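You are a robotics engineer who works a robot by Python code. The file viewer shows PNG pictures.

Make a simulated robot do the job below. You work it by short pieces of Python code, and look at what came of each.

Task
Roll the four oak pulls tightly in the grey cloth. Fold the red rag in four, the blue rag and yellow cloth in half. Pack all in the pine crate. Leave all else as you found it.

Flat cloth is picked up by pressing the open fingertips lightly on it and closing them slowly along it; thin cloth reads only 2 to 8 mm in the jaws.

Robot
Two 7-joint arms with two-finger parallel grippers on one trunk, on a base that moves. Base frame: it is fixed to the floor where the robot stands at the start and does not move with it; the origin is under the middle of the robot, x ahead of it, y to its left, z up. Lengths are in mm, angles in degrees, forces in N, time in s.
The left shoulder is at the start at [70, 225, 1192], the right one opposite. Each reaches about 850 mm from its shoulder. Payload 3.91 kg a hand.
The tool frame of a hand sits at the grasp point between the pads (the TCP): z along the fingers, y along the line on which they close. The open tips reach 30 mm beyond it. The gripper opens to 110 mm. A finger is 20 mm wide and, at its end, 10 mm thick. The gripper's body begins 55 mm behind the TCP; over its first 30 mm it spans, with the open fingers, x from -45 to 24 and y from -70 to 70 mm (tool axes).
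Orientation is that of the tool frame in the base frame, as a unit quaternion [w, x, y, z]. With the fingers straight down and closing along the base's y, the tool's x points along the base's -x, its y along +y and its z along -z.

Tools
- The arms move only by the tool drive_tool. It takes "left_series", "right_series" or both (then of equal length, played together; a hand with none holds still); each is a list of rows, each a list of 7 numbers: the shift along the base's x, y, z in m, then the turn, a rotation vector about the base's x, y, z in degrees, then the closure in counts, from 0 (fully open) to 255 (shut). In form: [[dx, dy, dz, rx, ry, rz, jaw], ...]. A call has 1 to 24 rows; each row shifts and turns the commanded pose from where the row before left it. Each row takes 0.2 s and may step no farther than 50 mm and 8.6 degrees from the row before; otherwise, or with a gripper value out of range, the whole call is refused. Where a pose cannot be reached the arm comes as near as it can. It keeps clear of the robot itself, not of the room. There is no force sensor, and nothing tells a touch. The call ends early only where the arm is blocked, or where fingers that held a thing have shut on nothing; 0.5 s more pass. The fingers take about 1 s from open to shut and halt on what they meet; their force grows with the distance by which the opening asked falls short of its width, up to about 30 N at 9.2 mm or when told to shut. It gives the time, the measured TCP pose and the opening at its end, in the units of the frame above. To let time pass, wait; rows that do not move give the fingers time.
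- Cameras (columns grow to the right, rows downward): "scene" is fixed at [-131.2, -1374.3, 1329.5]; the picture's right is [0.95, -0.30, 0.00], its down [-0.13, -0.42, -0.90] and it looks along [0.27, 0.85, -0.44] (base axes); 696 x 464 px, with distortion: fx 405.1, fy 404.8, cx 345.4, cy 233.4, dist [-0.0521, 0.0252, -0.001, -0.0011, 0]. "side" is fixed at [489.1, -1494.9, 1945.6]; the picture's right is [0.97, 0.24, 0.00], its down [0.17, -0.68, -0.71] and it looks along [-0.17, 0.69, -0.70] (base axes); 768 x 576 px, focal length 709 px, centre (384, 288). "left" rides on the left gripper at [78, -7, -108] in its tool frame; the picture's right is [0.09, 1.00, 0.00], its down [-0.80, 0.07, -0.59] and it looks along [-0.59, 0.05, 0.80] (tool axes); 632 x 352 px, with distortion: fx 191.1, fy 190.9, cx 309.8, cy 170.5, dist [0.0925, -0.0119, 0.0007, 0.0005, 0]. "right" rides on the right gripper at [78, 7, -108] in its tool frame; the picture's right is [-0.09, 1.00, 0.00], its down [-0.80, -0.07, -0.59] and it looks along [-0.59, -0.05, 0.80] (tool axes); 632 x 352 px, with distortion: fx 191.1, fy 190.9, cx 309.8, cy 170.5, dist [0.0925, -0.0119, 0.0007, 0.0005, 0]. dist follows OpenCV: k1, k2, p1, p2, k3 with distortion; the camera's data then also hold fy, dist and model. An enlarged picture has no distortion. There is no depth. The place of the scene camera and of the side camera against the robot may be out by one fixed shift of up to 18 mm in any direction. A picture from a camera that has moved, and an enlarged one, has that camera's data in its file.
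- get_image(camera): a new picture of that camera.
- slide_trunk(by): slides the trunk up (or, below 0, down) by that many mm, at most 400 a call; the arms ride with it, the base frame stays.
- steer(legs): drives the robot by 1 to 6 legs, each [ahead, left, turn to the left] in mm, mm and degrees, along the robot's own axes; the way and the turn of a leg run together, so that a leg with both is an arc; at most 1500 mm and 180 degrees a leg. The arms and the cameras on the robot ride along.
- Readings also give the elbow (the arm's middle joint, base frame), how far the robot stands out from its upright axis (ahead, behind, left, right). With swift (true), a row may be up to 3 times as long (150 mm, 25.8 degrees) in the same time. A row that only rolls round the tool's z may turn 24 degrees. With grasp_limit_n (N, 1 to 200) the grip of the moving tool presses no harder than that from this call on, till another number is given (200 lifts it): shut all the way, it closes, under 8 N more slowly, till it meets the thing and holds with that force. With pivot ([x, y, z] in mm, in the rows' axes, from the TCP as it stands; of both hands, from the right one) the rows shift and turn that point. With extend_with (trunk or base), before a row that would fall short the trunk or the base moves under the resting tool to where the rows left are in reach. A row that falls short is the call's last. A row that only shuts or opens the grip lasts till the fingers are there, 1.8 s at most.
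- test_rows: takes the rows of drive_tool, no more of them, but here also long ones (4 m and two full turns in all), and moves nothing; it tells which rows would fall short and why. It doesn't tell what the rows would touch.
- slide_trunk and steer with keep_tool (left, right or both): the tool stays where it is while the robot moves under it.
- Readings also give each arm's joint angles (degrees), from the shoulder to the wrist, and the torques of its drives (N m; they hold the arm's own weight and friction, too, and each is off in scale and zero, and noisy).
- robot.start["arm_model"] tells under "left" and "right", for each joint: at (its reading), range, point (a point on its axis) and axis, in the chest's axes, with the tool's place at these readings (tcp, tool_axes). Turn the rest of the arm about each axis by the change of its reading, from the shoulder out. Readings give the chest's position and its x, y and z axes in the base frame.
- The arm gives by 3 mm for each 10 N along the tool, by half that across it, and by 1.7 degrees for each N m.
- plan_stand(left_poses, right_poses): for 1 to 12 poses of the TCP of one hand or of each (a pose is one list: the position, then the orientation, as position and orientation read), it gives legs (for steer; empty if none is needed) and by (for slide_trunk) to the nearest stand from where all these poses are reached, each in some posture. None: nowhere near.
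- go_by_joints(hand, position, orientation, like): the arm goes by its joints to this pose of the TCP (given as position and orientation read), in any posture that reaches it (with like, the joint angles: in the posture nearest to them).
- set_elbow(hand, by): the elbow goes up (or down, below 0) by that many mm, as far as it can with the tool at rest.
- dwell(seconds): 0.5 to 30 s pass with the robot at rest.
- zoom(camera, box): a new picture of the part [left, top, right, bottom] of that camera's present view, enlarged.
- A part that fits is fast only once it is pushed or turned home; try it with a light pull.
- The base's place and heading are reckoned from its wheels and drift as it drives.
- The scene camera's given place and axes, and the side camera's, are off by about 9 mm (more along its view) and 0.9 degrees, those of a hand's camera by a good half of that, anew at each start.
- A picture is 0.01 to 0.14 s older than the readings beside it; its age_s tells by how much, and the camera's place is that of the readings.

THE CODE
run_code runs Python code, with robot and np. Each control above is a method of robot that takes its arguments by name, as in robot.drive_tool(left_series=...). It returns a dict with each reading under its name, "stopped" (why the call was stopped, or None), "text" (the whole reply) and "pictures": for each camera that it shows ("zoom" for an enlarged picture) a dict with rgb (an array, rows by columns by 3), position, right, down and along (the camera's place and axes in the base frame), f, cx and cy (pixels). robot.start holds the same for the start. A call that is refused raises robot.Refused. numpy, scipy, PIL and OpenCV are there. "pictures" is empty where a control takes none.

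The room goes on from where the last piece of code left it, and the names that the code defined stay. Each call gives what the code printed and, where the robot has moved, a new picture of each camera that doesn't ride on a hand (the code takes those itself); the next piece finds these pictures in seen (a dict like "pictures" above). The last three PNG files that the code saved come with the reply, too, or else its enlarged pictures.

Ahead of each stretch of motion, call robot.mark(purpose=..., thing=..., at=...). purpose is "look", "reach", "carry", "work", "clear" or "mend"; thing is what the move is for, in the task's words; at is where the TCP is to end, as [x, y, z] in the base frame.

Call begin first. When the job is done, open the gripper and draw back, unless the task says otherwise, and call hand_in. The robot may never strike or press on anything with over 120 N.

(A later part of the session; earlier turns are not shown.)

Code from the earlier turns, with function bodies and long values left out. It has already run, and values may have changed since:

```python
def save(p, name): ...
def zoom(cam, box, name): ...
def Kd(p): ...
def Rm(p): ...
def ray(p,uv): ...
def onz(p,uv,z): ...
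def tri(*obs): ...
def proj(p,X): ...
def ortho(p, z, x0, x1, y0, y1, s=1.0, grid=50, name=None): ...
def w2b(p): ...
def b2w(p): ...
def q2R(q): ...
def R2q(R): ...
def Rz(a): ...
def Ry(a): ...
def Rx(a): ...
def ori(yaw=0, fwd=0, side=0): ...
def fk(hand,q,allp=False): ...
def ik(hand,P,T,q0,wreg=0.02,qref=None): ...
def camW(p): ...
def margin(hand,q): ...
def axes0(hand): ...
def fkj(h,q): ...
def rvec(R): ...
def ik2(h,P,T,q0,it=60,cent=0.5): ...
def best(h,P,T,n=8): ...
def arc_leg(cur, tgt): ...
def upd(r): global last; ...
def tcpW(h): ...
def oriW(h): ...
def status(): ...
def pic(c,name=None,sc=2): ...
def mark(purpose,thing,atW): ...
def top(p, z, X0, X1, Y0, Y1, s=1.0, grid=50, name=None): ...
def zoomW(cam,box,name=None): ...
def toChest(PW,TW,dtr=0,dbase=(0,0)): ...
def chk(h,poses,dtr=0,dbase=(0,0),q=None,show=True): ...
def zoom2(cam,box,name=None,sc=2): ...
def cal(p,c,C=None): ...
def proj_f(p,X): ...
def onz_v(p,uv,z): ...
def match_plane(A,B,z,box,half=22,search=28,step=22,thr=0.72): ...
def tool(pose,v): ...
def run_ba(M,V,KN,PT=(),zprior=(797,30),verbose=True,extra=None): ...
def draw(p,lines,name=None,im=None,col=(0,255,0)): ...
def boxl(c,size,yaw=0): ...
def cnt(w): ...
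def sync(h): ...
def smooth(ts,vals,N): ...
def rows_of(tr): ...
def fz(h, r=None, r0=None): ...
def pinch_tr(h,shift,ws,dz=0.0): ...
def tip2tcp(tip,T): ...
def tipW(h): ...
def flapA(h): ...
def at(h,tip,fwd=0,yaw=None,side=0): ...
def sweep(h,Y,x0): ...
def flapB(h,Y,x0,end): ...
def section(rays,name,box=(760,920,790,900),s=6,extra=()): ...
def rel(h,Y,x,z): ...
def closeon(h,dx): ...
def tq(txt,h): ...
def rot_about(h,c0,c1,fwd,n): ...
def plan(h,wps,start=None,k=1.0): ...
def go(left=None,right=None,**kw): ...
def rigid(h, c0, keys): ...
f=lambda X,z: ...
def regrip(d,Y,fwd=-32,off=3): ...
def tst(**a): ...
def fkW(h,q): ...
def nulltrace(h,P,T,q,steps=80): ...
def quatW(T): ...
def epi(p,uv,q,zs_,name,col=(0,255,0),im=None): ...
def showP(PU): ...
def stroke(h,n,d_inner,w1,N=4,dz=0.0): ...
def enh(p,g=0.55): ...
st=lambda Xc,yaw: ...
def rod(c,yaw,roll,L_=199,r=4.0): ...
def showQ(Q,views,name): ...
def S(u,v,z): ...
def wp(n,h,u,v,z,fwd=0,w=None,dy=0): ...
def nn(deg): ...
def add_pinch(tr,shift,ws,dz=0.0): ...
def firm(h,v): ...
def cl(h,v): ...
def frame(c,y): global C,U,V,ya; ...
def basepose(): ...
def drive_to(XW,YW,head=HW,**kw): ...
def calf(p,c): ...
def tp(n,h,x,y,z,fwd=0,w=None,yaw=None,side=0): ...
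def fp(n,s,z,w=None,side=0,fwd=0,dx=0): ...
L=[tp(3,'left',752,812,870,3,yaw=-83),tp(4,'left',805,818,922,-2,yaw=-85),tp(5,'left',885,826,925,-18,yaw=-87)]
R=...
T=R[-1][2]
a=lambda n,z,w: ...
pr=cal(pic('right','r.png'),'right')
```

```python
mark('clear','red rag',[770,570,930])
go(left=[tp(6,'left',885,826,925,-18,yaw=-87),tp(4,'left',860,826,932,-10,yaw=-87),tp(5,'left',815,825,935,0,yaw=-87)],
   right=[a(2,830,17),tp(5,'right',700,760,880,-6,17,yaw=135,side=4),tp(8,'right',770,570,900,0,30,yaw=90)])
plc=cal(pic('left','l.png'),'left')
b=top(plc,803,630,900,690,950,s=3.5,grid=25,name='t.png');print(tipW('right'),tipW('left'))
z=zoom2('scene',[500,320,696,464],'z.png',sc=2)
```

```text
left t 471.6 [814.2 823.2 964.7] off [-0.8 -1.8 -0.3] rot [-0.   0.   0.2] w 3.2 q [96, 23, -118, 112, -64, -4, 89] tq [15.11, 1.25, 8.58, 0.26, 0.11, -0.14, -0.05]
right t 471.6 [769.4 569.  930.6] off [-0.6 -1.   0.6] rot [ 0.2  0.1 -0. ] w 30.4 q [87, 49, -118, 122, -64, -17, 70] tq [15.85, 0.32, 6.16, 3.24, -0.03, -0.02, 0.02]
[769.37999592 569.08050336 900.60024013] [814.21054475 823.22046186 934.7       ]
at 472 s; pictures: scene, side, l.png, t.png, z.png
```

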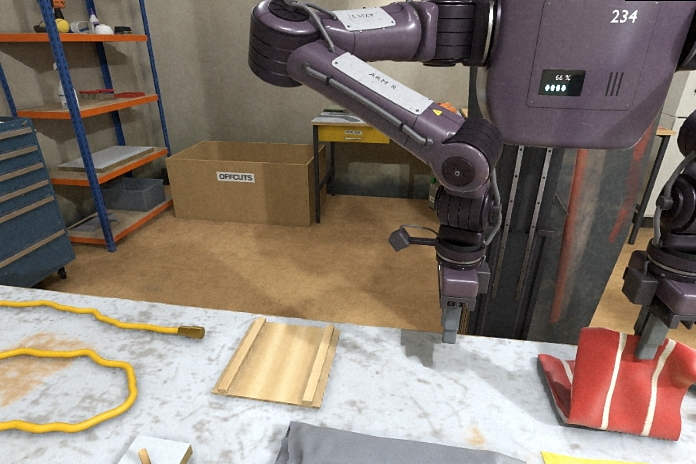

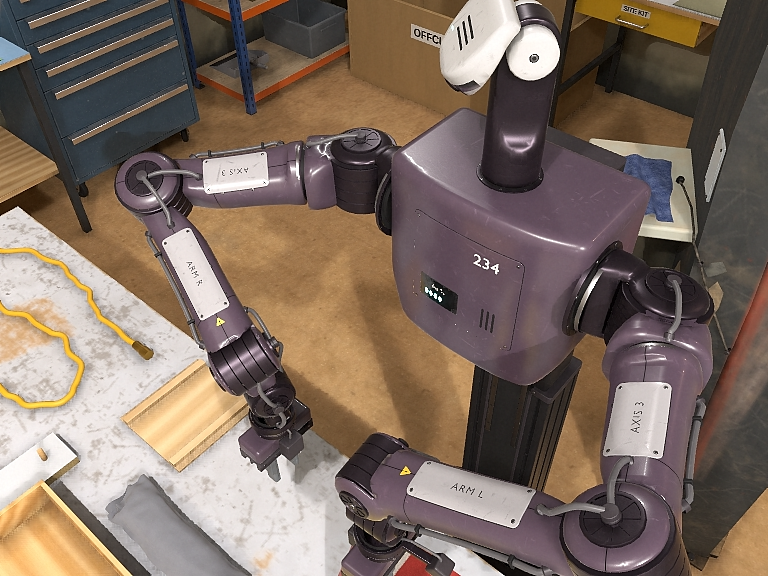

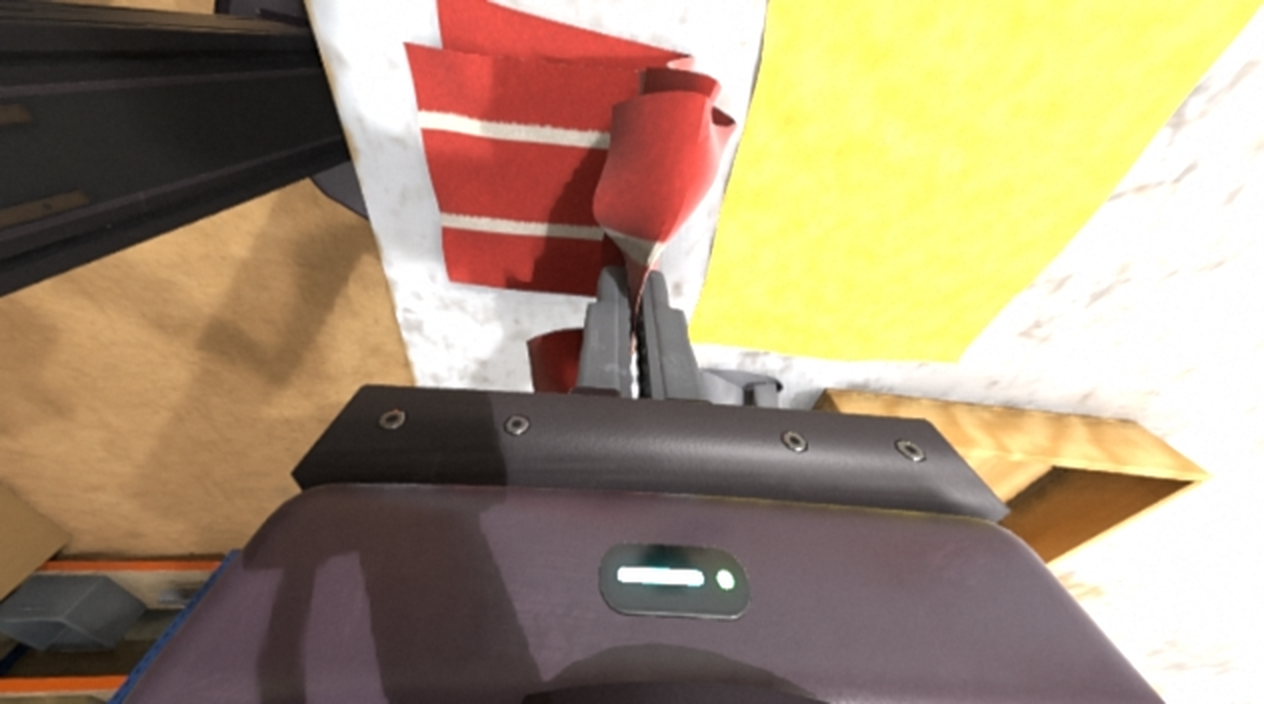

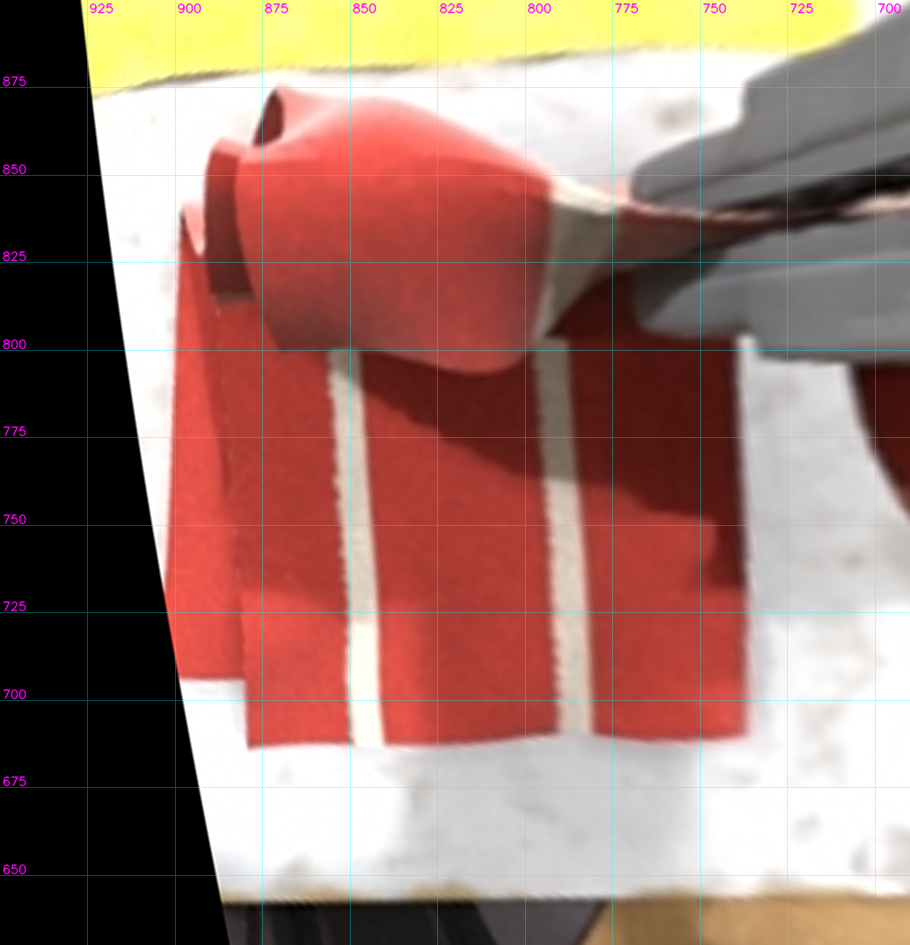

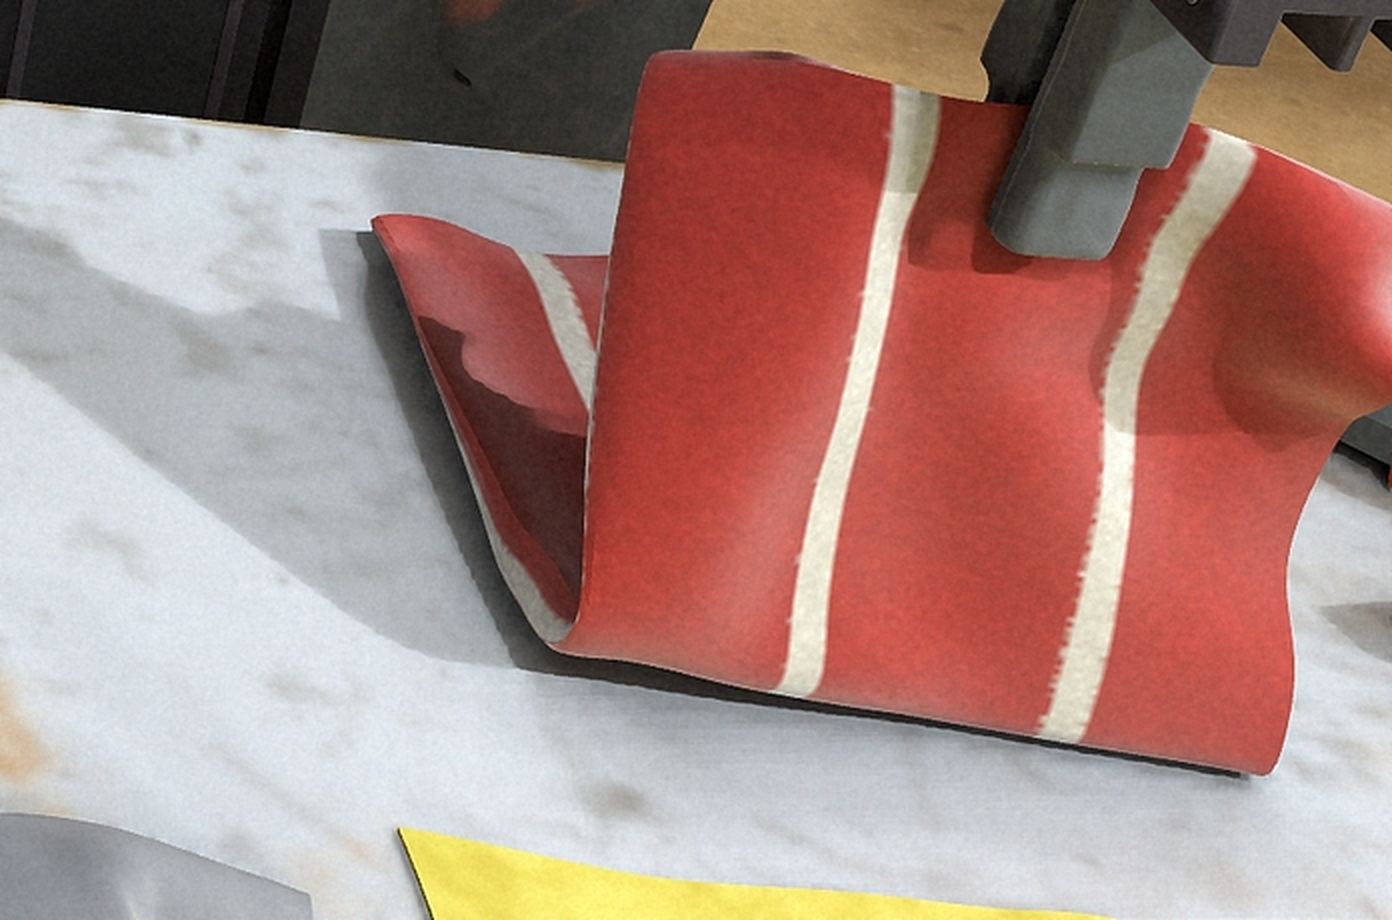

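```python
mark('work','red rag',[751,827,842])
go(left=[tp(3,'left',778,827,910,12,yaw=-87),tp(3,'left',753,828,870,16,yaw=-87),tp(3,'left',751,828,832,10,yaw=-87),tp(3,'left',751,828,812,0,yaw=-87)])
plc=cal(pic('left','l.png'),'left')
b=top(plc,806,630,900,690,950,s=3.5,grid=25,name='t.png');print(tipW('left'))
z=zoom2('scene',[500,320,696,464],'z.png',sc=2)
```

```text
left t 474.6 [750.  826.2 842.4] off [-1.  -1.8  0.4] rot [ 0.2  0.1 -0.1] w 3.2 q [79, 20, -125, 106, -54, -20, 86] tq [13.49, -0.56, 8.02, 1.6, -0.09, -0.05, 0.1]
[749.96004491 826.27510393 812.40023981]
at 475 s; pictures: scene, side, l.png, t.png, z.png
```

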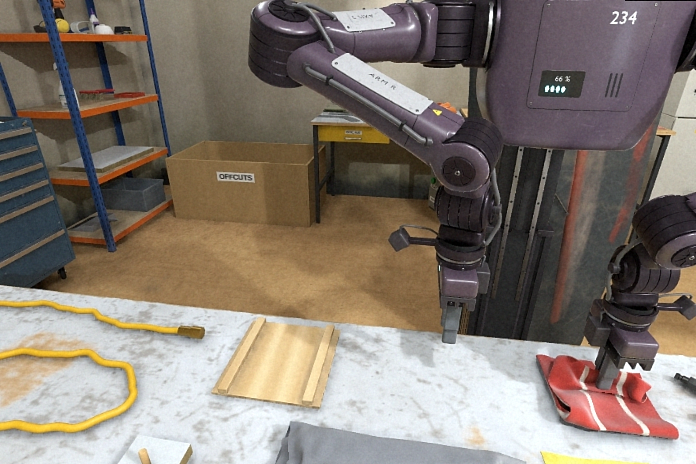

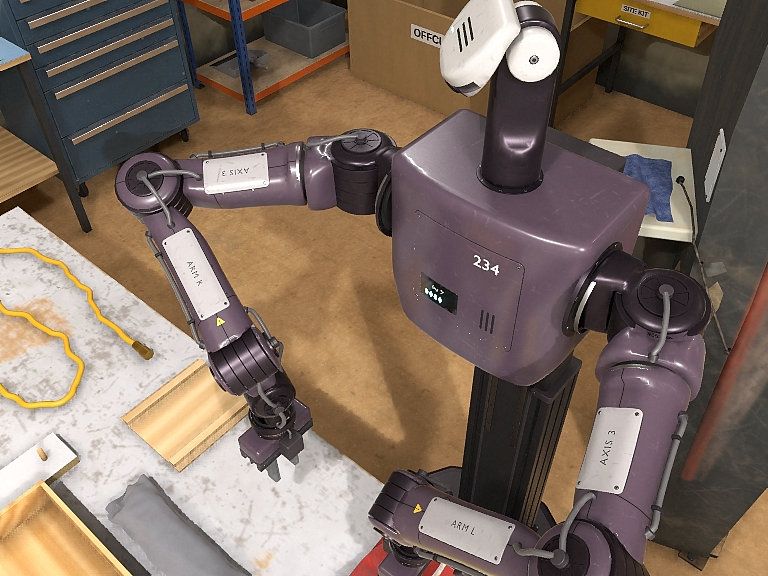

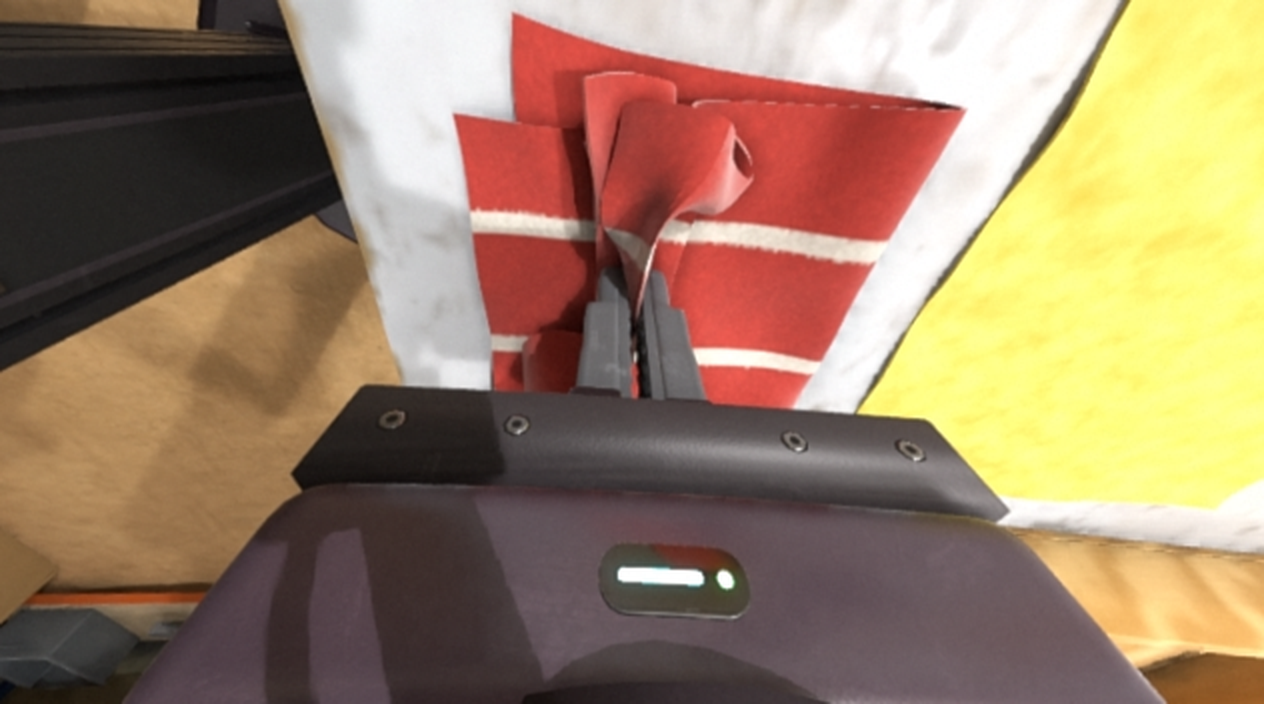

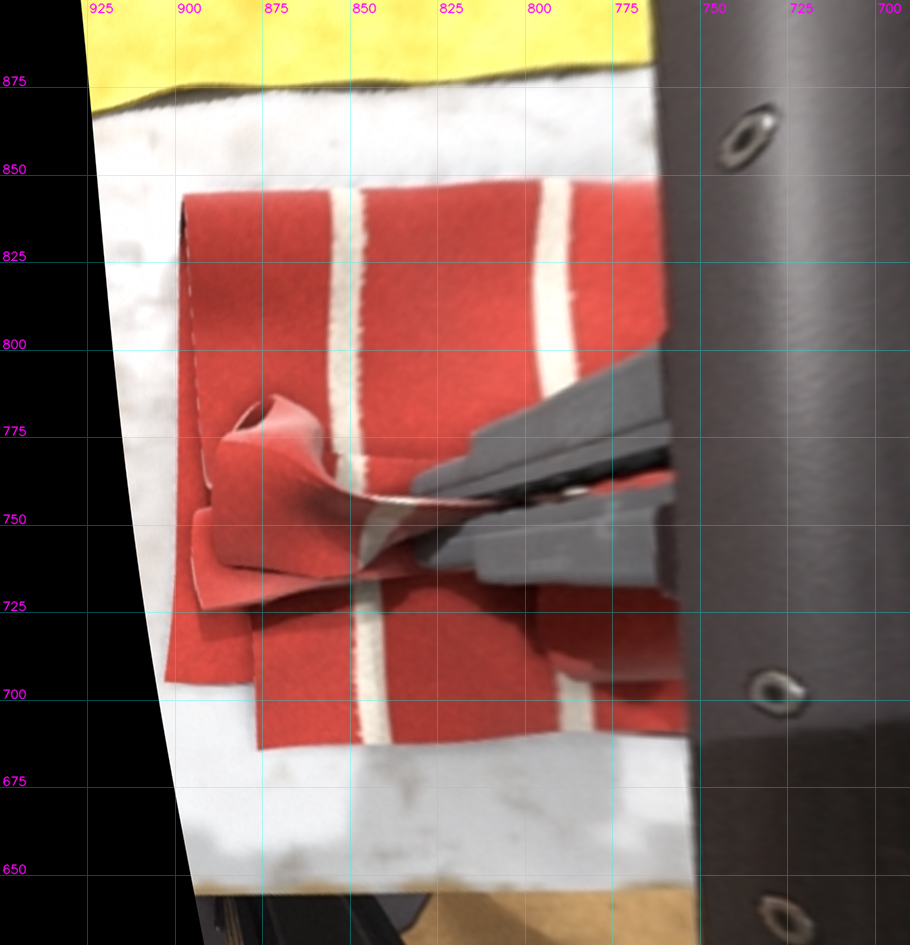

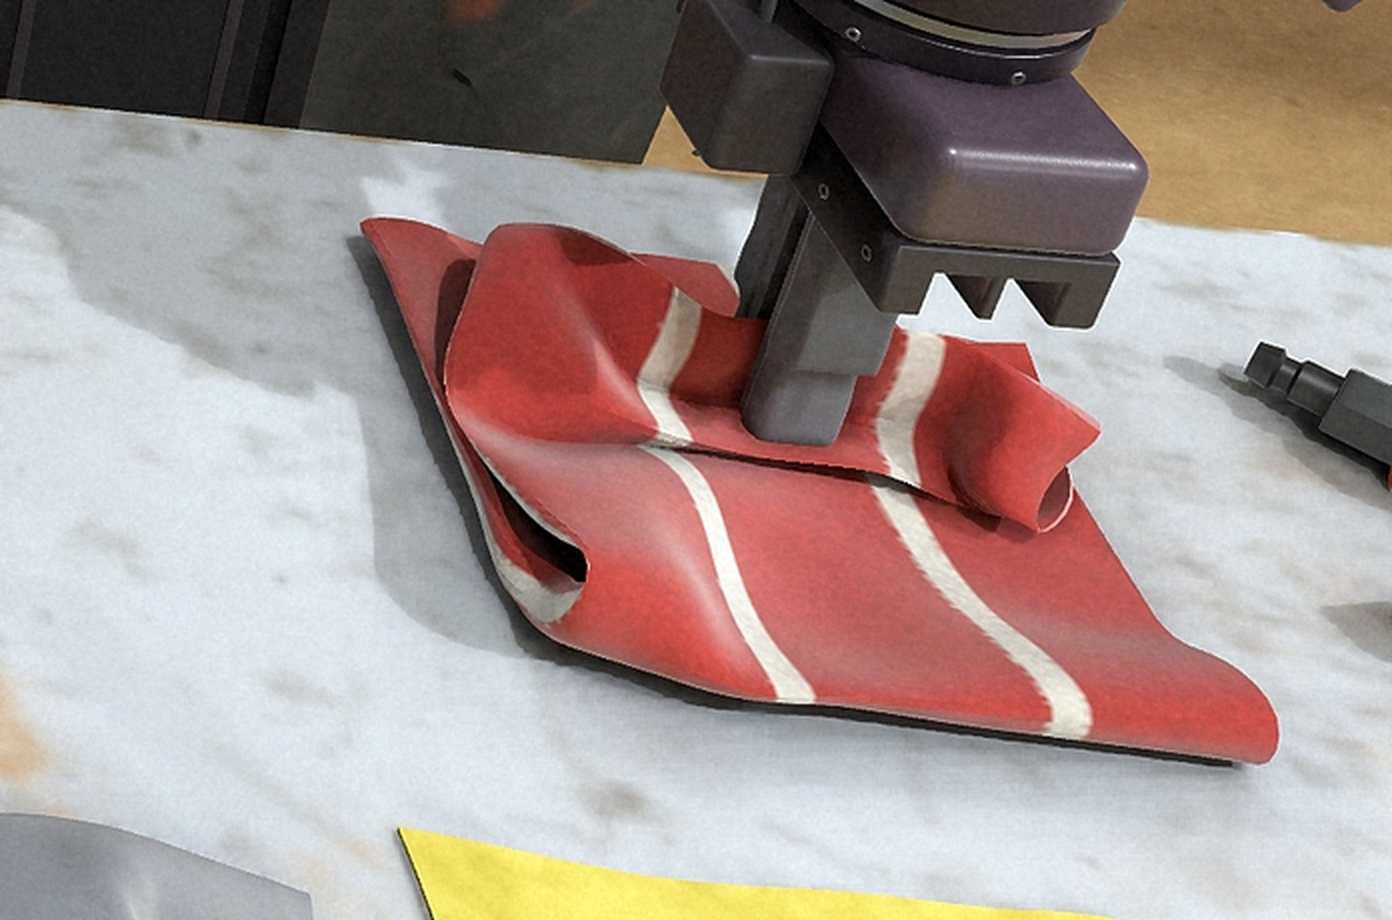

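```python
mark('work','red rag',[722,826,835])
u=nn(3)
def sp(n,w,z=805.2): 
    c=np.array([751,828,z])-u*max(w-3,0)/2; return tp(n,'left',*c,0,w,yaw=-87)
go(left=[sp(2,0.4),sp(1,0.4),sp(2,14),sp(5,58),sp(1,58)])
plc=cal(pic('left','l.png'),'left')
b=top(plc,806,630,900,690,950,s=3.5,grid=25,name='t.png');print(tipW('left'))
z=zoom2('scene',[500,320,696,464],'z.png',sc=2)
```

```text
left t 476.8 [723.1 824.2 836.3] off [-0.4 -2.4  1.1] rot [ 0.  -0.5 -0.1] w 58.4 q [77, 19, -126, 109, -54, -25, 89] tq [11.43, 0.18, 6.12, 3.91, -0.08, 0.18, 0.04]
[723.36285856 824.19903642 806.30101919]
at 477 s; pictures: scene, side, l.png, t.png, z.png
```

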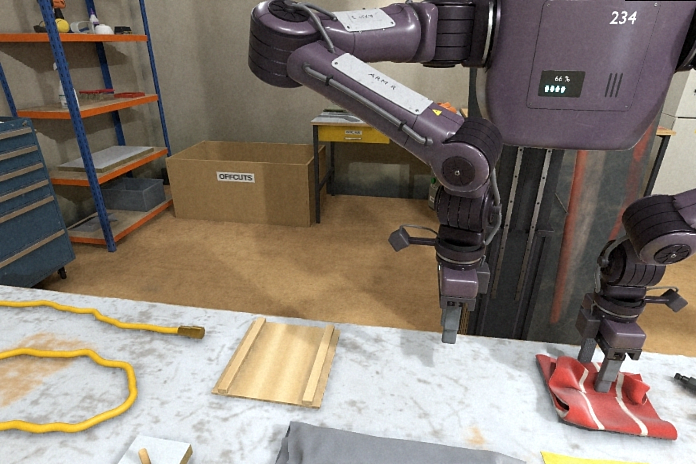

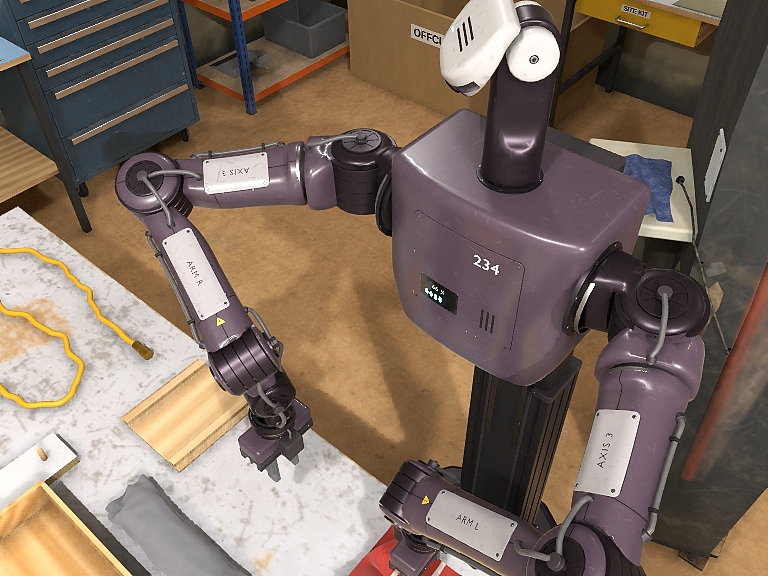

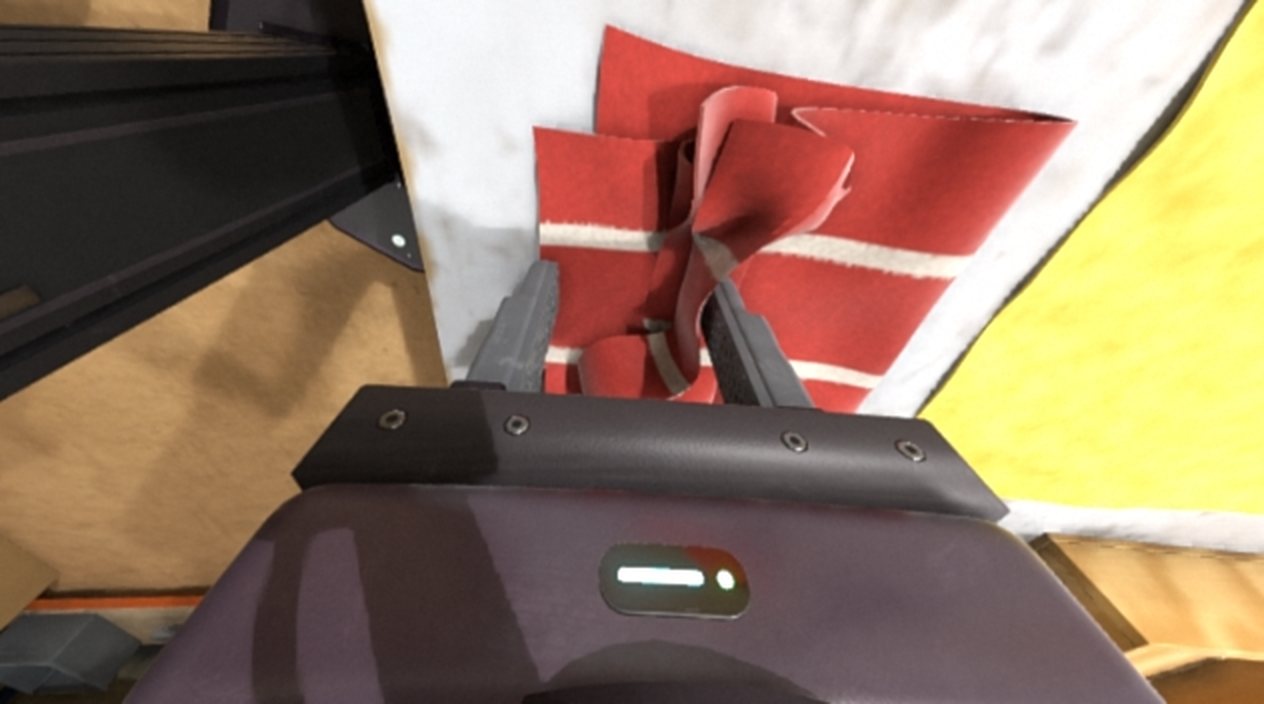

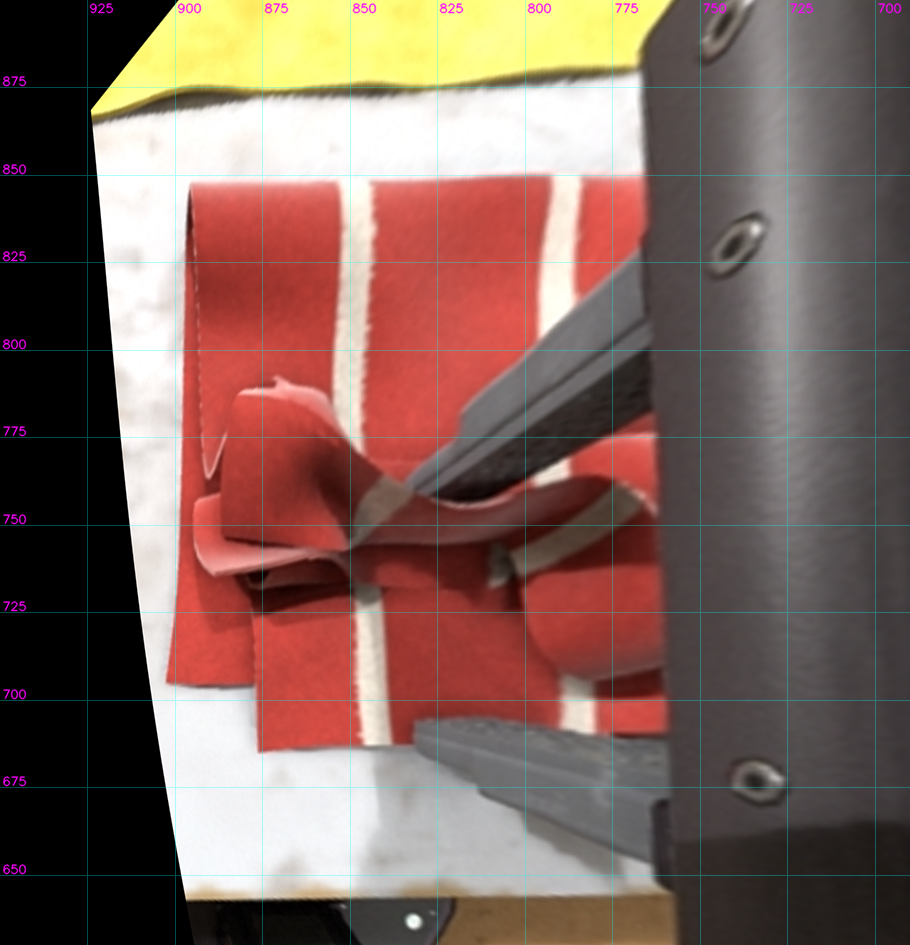

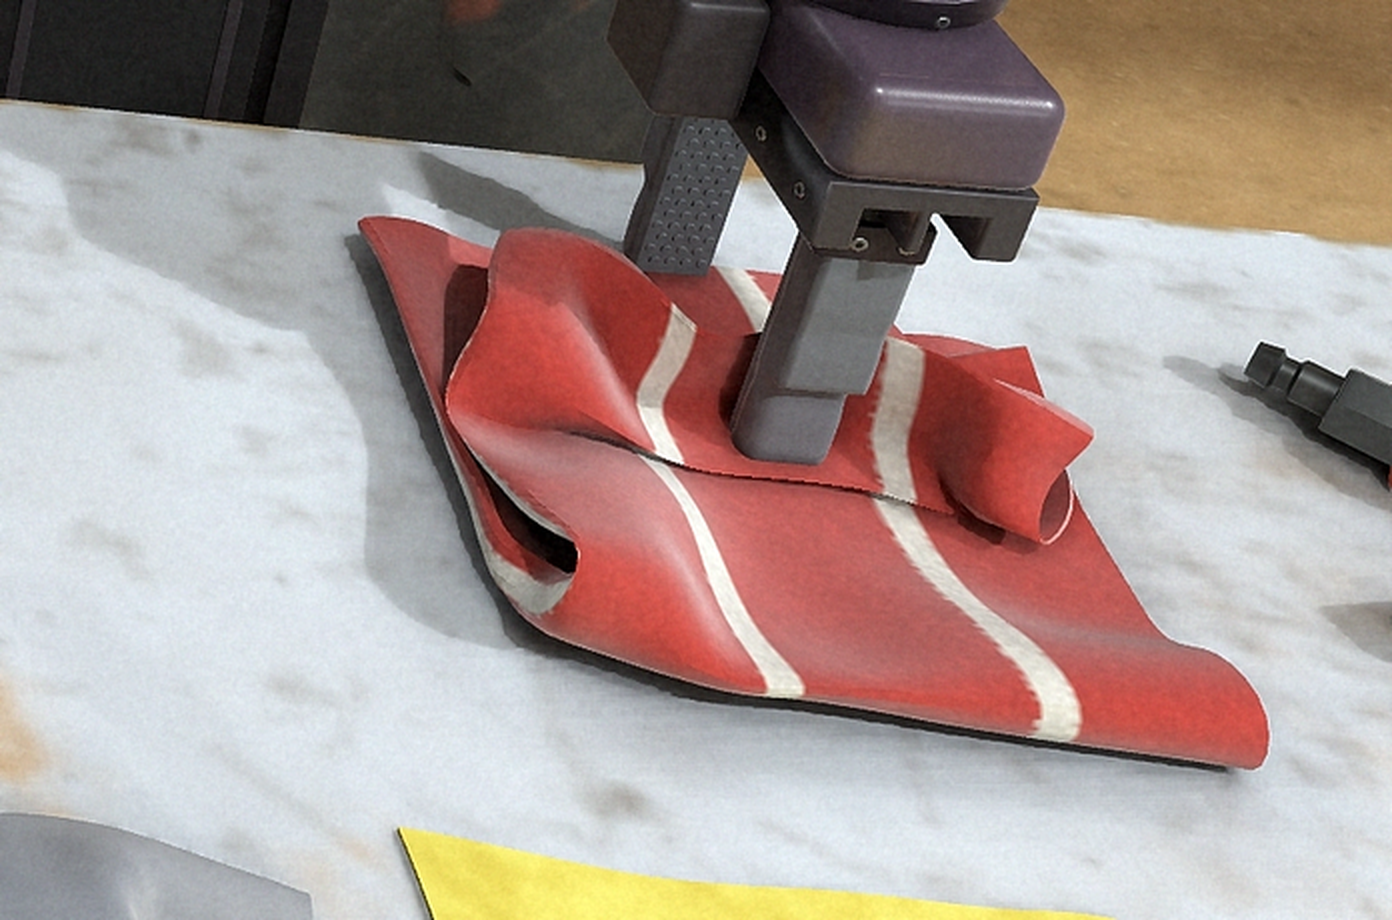

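```python
z=zoom2('left',[250,20,450,210],'z.png',sc=2)
z2=zoom2('scene',[545,350,665,430],'z2.png',sc=2)
```

```text
at 477 s; pictures: z.png, z2.png
```

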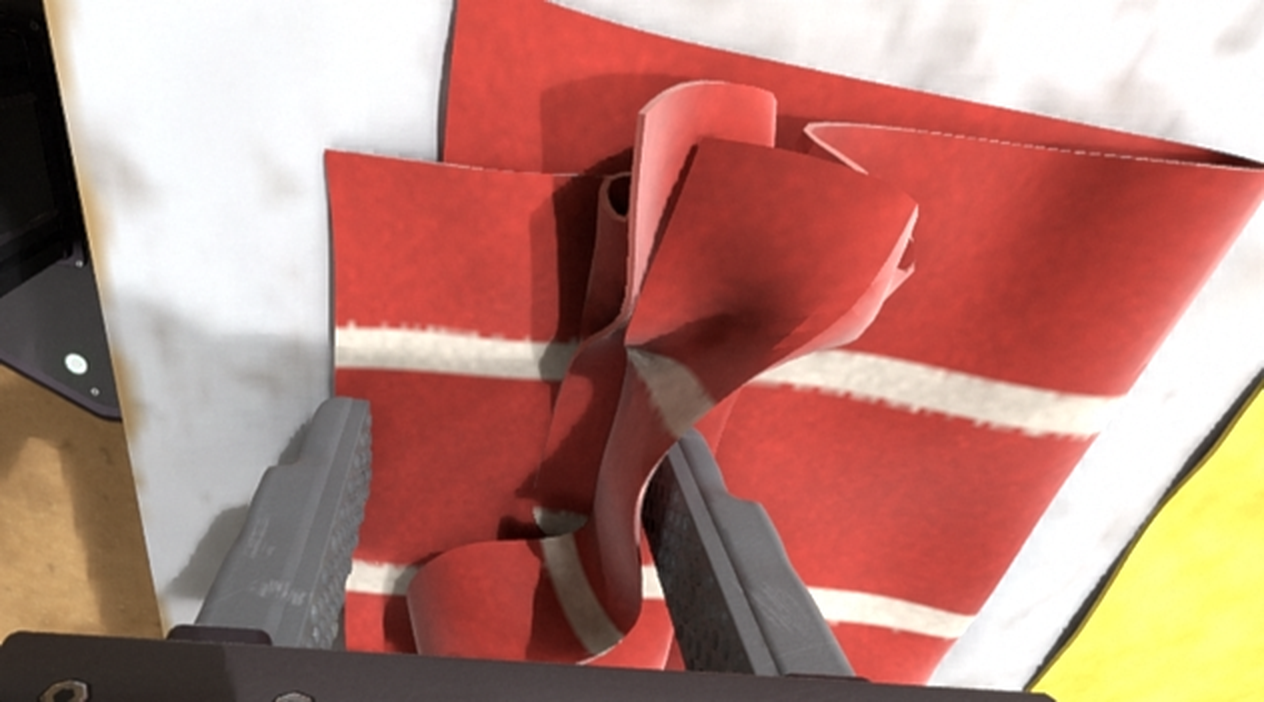

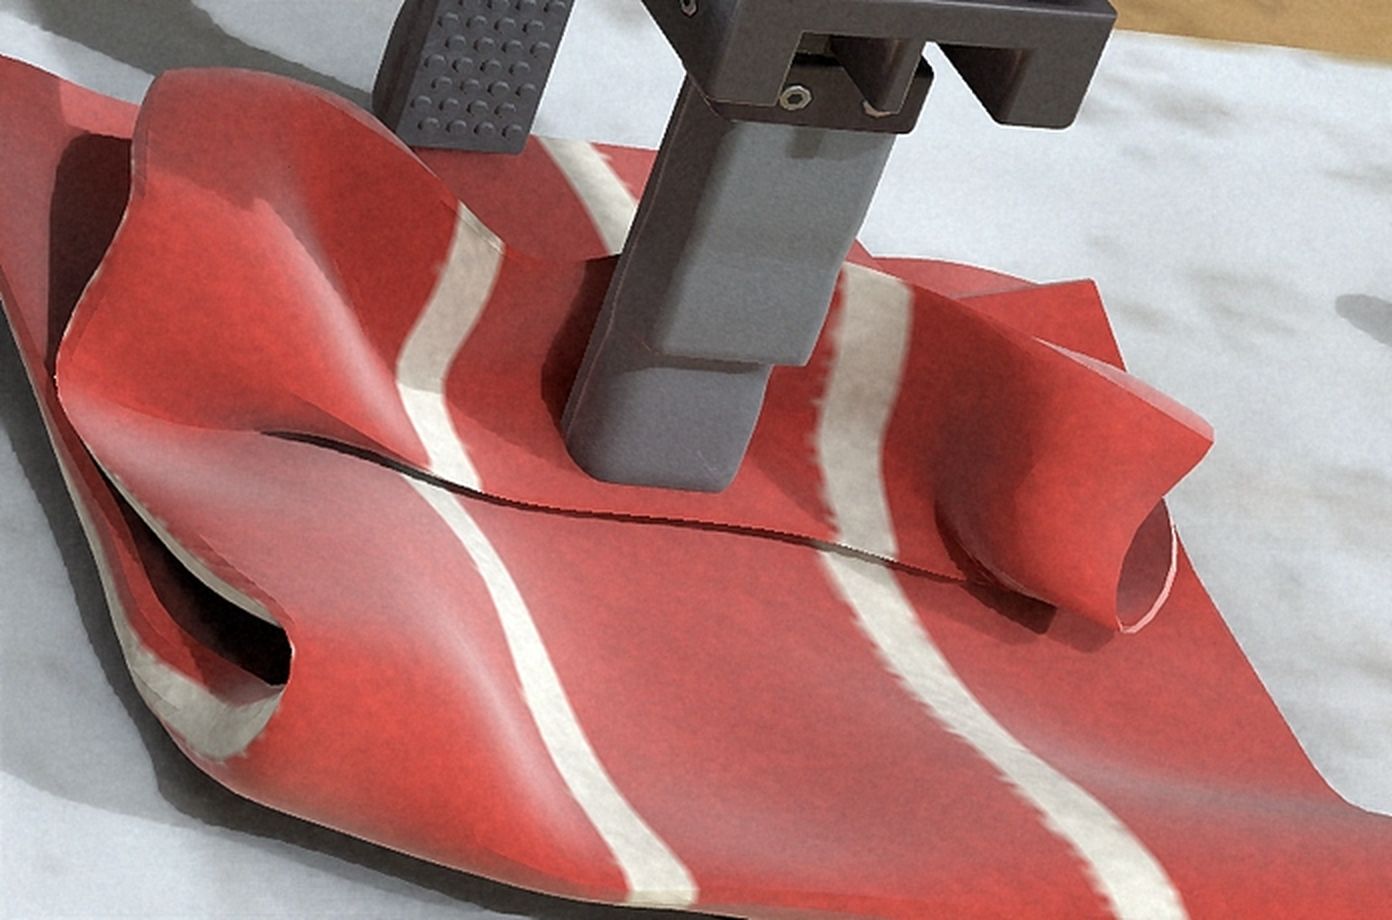

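```python
mark('mend','red rag',[730,826,880])
go(left=[tp(1,'left',726,826.5,812,0,62,yaw=-87),tp(3,'left',730,826.5,850,0,70,yaw=-87)])
plc=cal(pic('left','l.png'),'left');print(tipW('left'))
z=zoom2('left',[220,0,420,190],'z.png',sc=2)
z2=zoom2('scene',[535,340,685,440],'z2.png',sc=2)
```

```text
left t 478.2 [728.8 825.3 880.2] off [-1.2 -1.2  0.2] rot [ 0.  -0.1 -0.1] w 70.4 q [82, 21, -123, 115, -59, -21, 93] tq [13.91, 0.72, 7.73, 2.53, -0.03, 0.0, -0.09]
[728.83091038 825.36028082 850.20005995]
at 478 s; pictures: scene, side, l.png, z.png, z2.png
```

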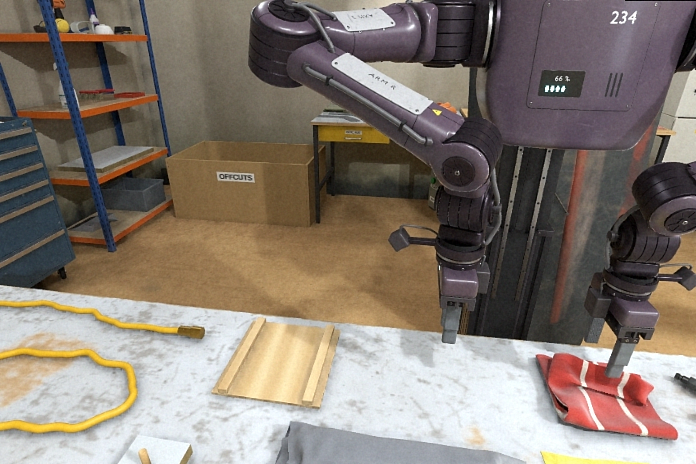

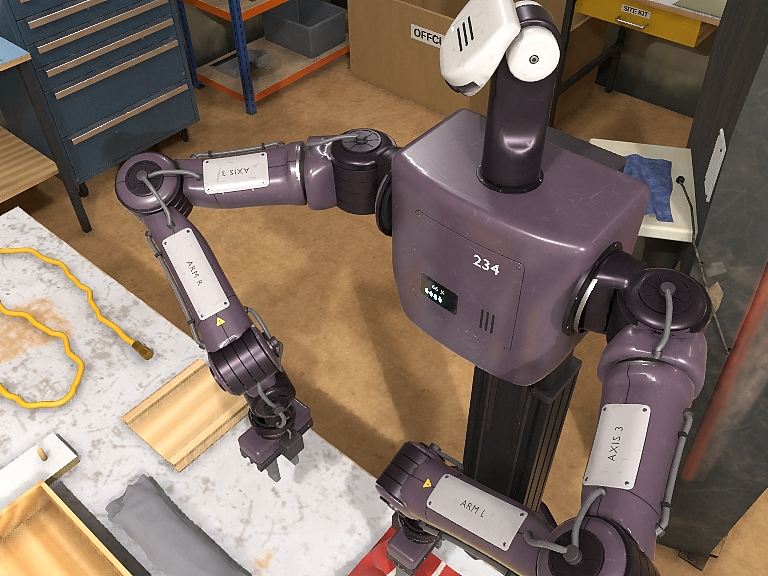

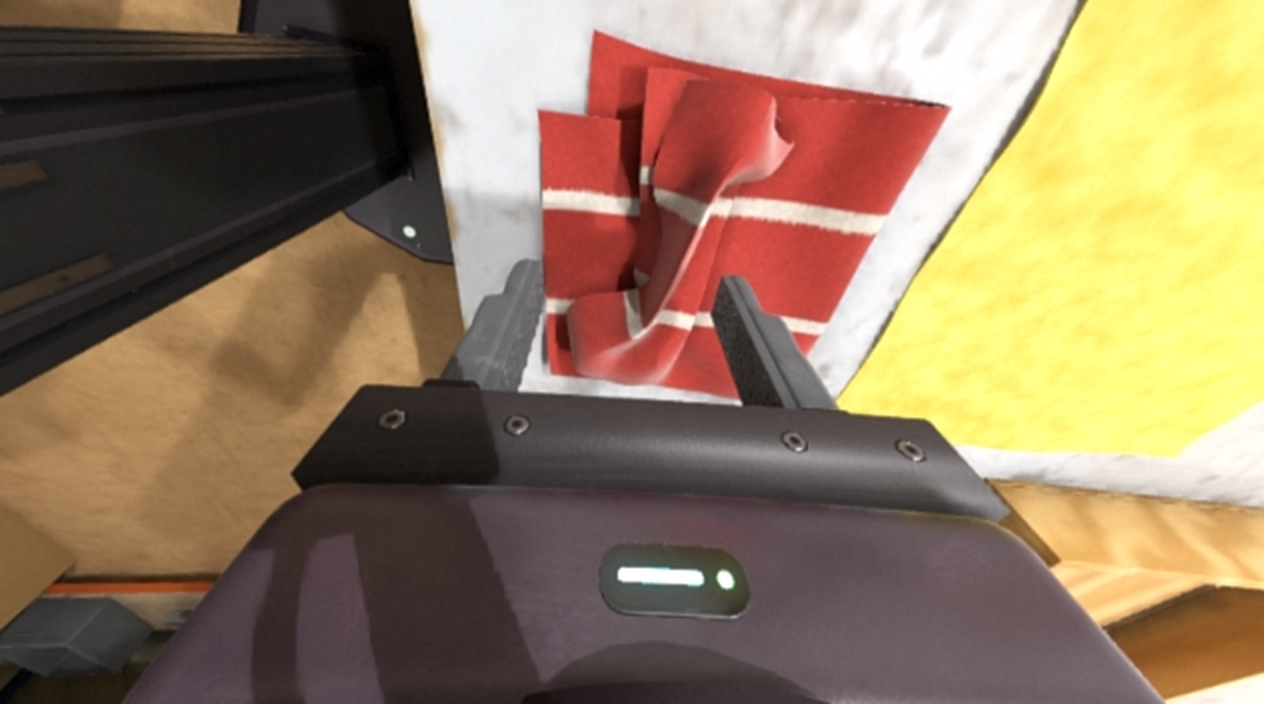

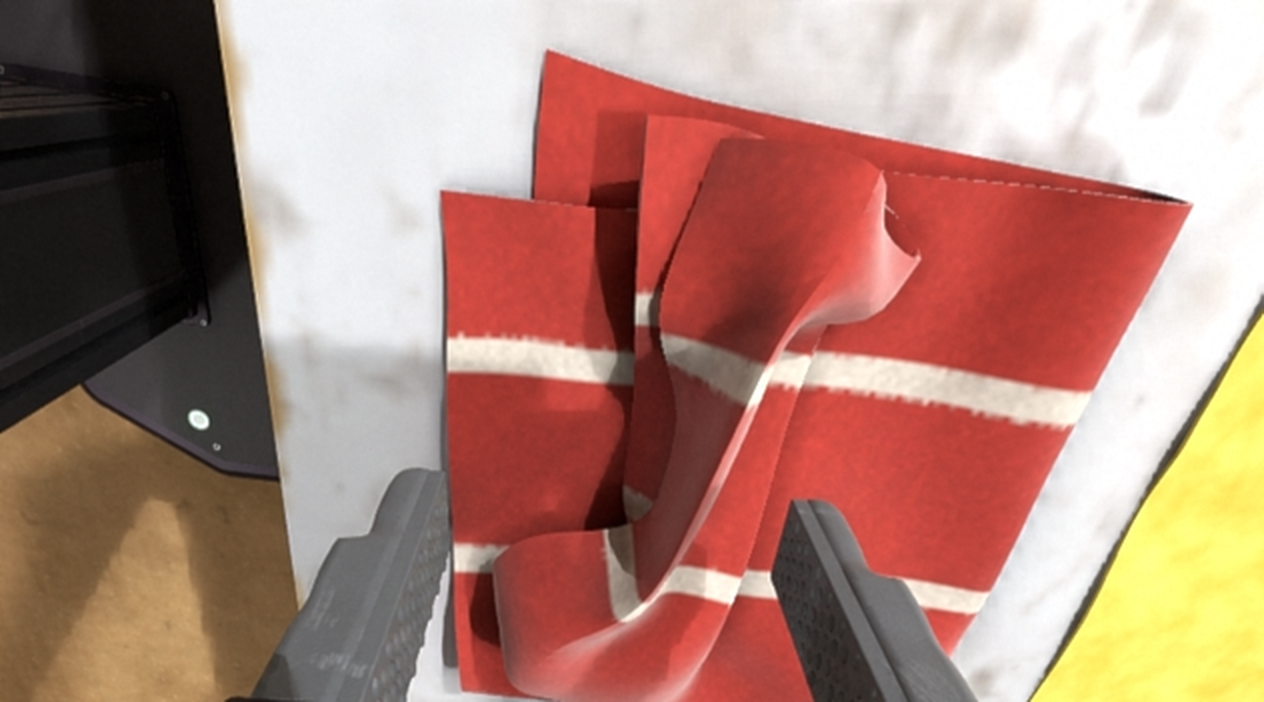

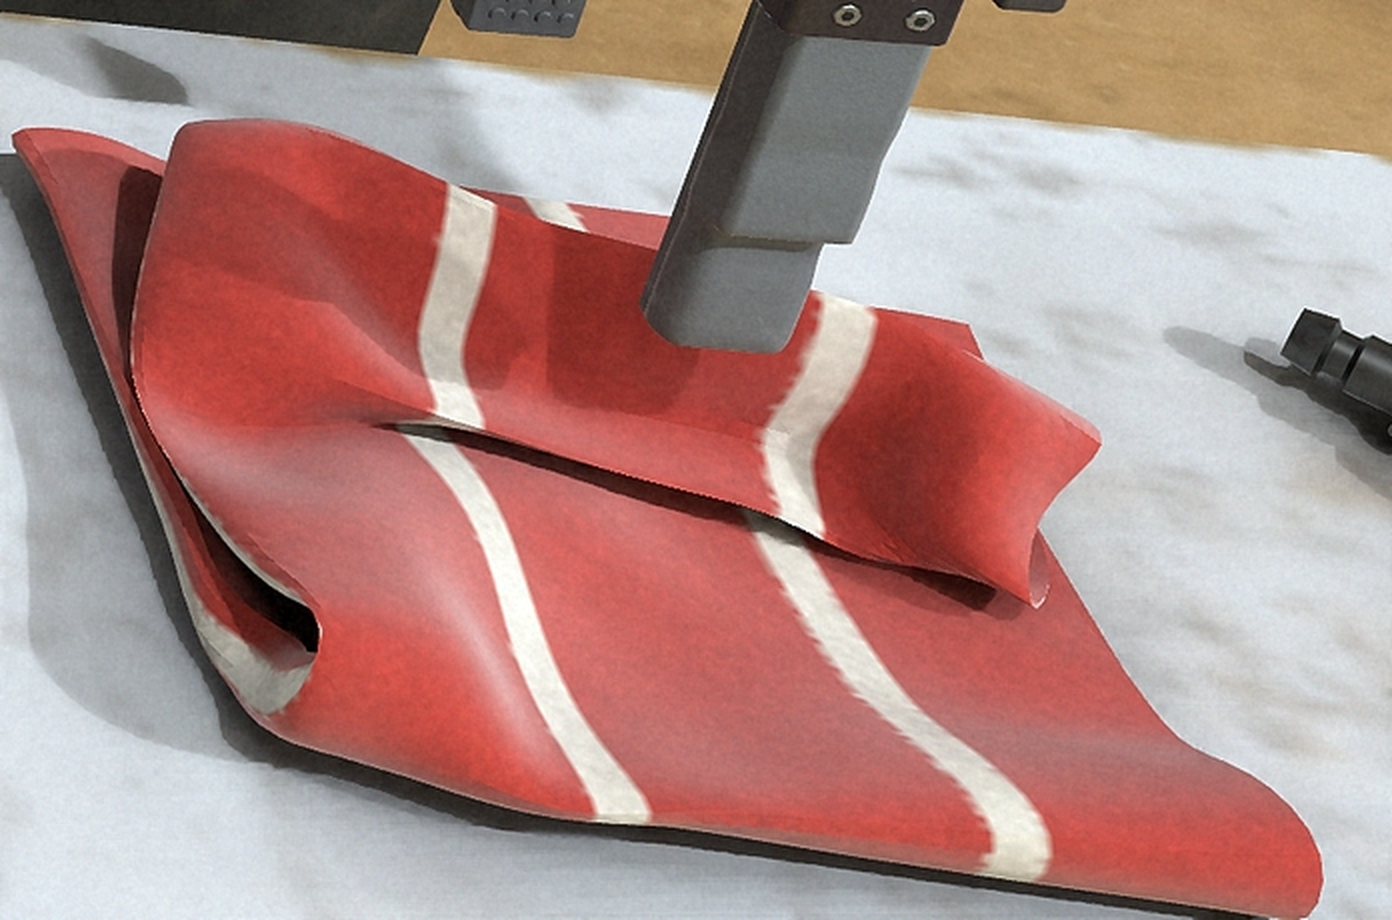

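```python
zc=cal(z,'left');sc_=calf(z2,'scene')
for nm,uv in dict(L3corner=(648,116),L3stripe=(637,310),L3stripe2=(625,495),L4corner=(722,140),L4stripe=(665,345),L4c=(674,430),crest_stripe=(752,402),crest_l=(884,176),pleat_l=(920,256),pleat_stripe=(805,372),tubecorner=(497,560),L2=(442,191),L1=(548,51)).items():
    print(nm,[np.round(onz(zc,uv,h)[:2]).tolist() for h in (803,815,825,835)])
print(tri((zc,(752,402)),(sc_,(848,300))),tri((zc,(884,176)),(sc_,(1100,440))),tri((zc,(920,256)),(sc_,(1038,605))),tri((zc,(805,372)),(sc_,(800,527))),tri((zc,(627,620)),(sc_,(472,195))))
```

```text
L3corner [[727.0, 895.0], [726.0, 895.0], [725.0, 896.0], [725.0, 896.0]]
L3stripe [[731.0, 857.0], [730.0, 860.0], [729.0, 862.0], [728.0, 865.0]]
L3stripe2 [[736.0, 809.0], [735.0, 815.0], [734.0, 820.0], [732.0, 825.0]]
L4corner [[743.0, 893.0], [741.0, 893.0], [740.0, 894.0], [738.0, 894.0]]
L4stripe [[739.0, 850.0], [738.0, 853.0], [736.0, 856.0], [735.0, 859.0]]
L4c [[746.0, 829.0], [744.0, 834.0], [742.0, 838.0], [740.0, 842.0]]
crest_stripe [[764.0, 839.0], [761.0, 843.0], [758.0, 847.0], [755.0, 850.0]]
crest_l [[779.0, 891.0], [775.0, 892.0], [771.0, 893.0], [768.0, 893.0]]
pleat_l [[793.0, 878.0], [788.0, 879.0], [784.0, 880.0], [779.0, 882.0]]
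pleat_stripe [[775.0, 848.0], [771.0, 852.0], [768.0, 855.0], [765.0, 858.0]]
tubecorner [[702.0, 783.0], [703.0, 791.0], [704.0, 797.0], [705.0, 803.0]]
L2 [[685.0, 875.0], [687.0, 877.0], [688.0, 878.0], [690.0, 880.0]]
L1 [[705.0, 902.0], [706.0, 902.0], [706.0, 902.0], [707.0, 902.0]]
(array([752.3615264 , 853.68865668, 846.42058212]), [0.07392430540547361, 0.07392430540530412]) (array([767.14024123, 891.85071538, 834.71554429]), [1.4664275360832755, 1.4664275360832197]) (array([787.20549051, 878.2645853 , 815.28623219]), [1.0182089533913623, 1.018208953391032]) (array([771.80287823, 849.36070571, 810.50807451]), [1.51595269280041, 1.5159526928003377]) (array([736.71464228, 797.87753506, 846.61967529]), [0.3291187437059501, 0.3291187437058193])
at 478 s; pictures: none, as the robot has not moved
```

```python
mark('mend','red rag',[743,829,859])
go(left=[tp(3,'left',742,829.5,829,0,46,yaw=-92),tp(5,'left',744,829.5,829,0,0.4,yaw=-92),tp(2,'left',744,829.5,829,0,0.4,yaw=-92)])
print(last['left_gripper_width'])
z=zoom2('left',[220,0,420,190],'z.png',sc=2)
z2=zoom2('scene',[535,340,685,440],'z2.png',sc=2)
```

```text
left t 486.1 [743.2 828.1 859. ] off [-0.8 -1.4  0. ] rot [-0.1  0.1 -0. ] w 3.6 q [81, 21, -125, 110, -56, -20, 84] tq [13.39, 0.26, 7.59, 1.74, -0.16, -0.12, 0.06]
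3.6
at 486 s; pictures: scene, side, z.png, z2.png
```

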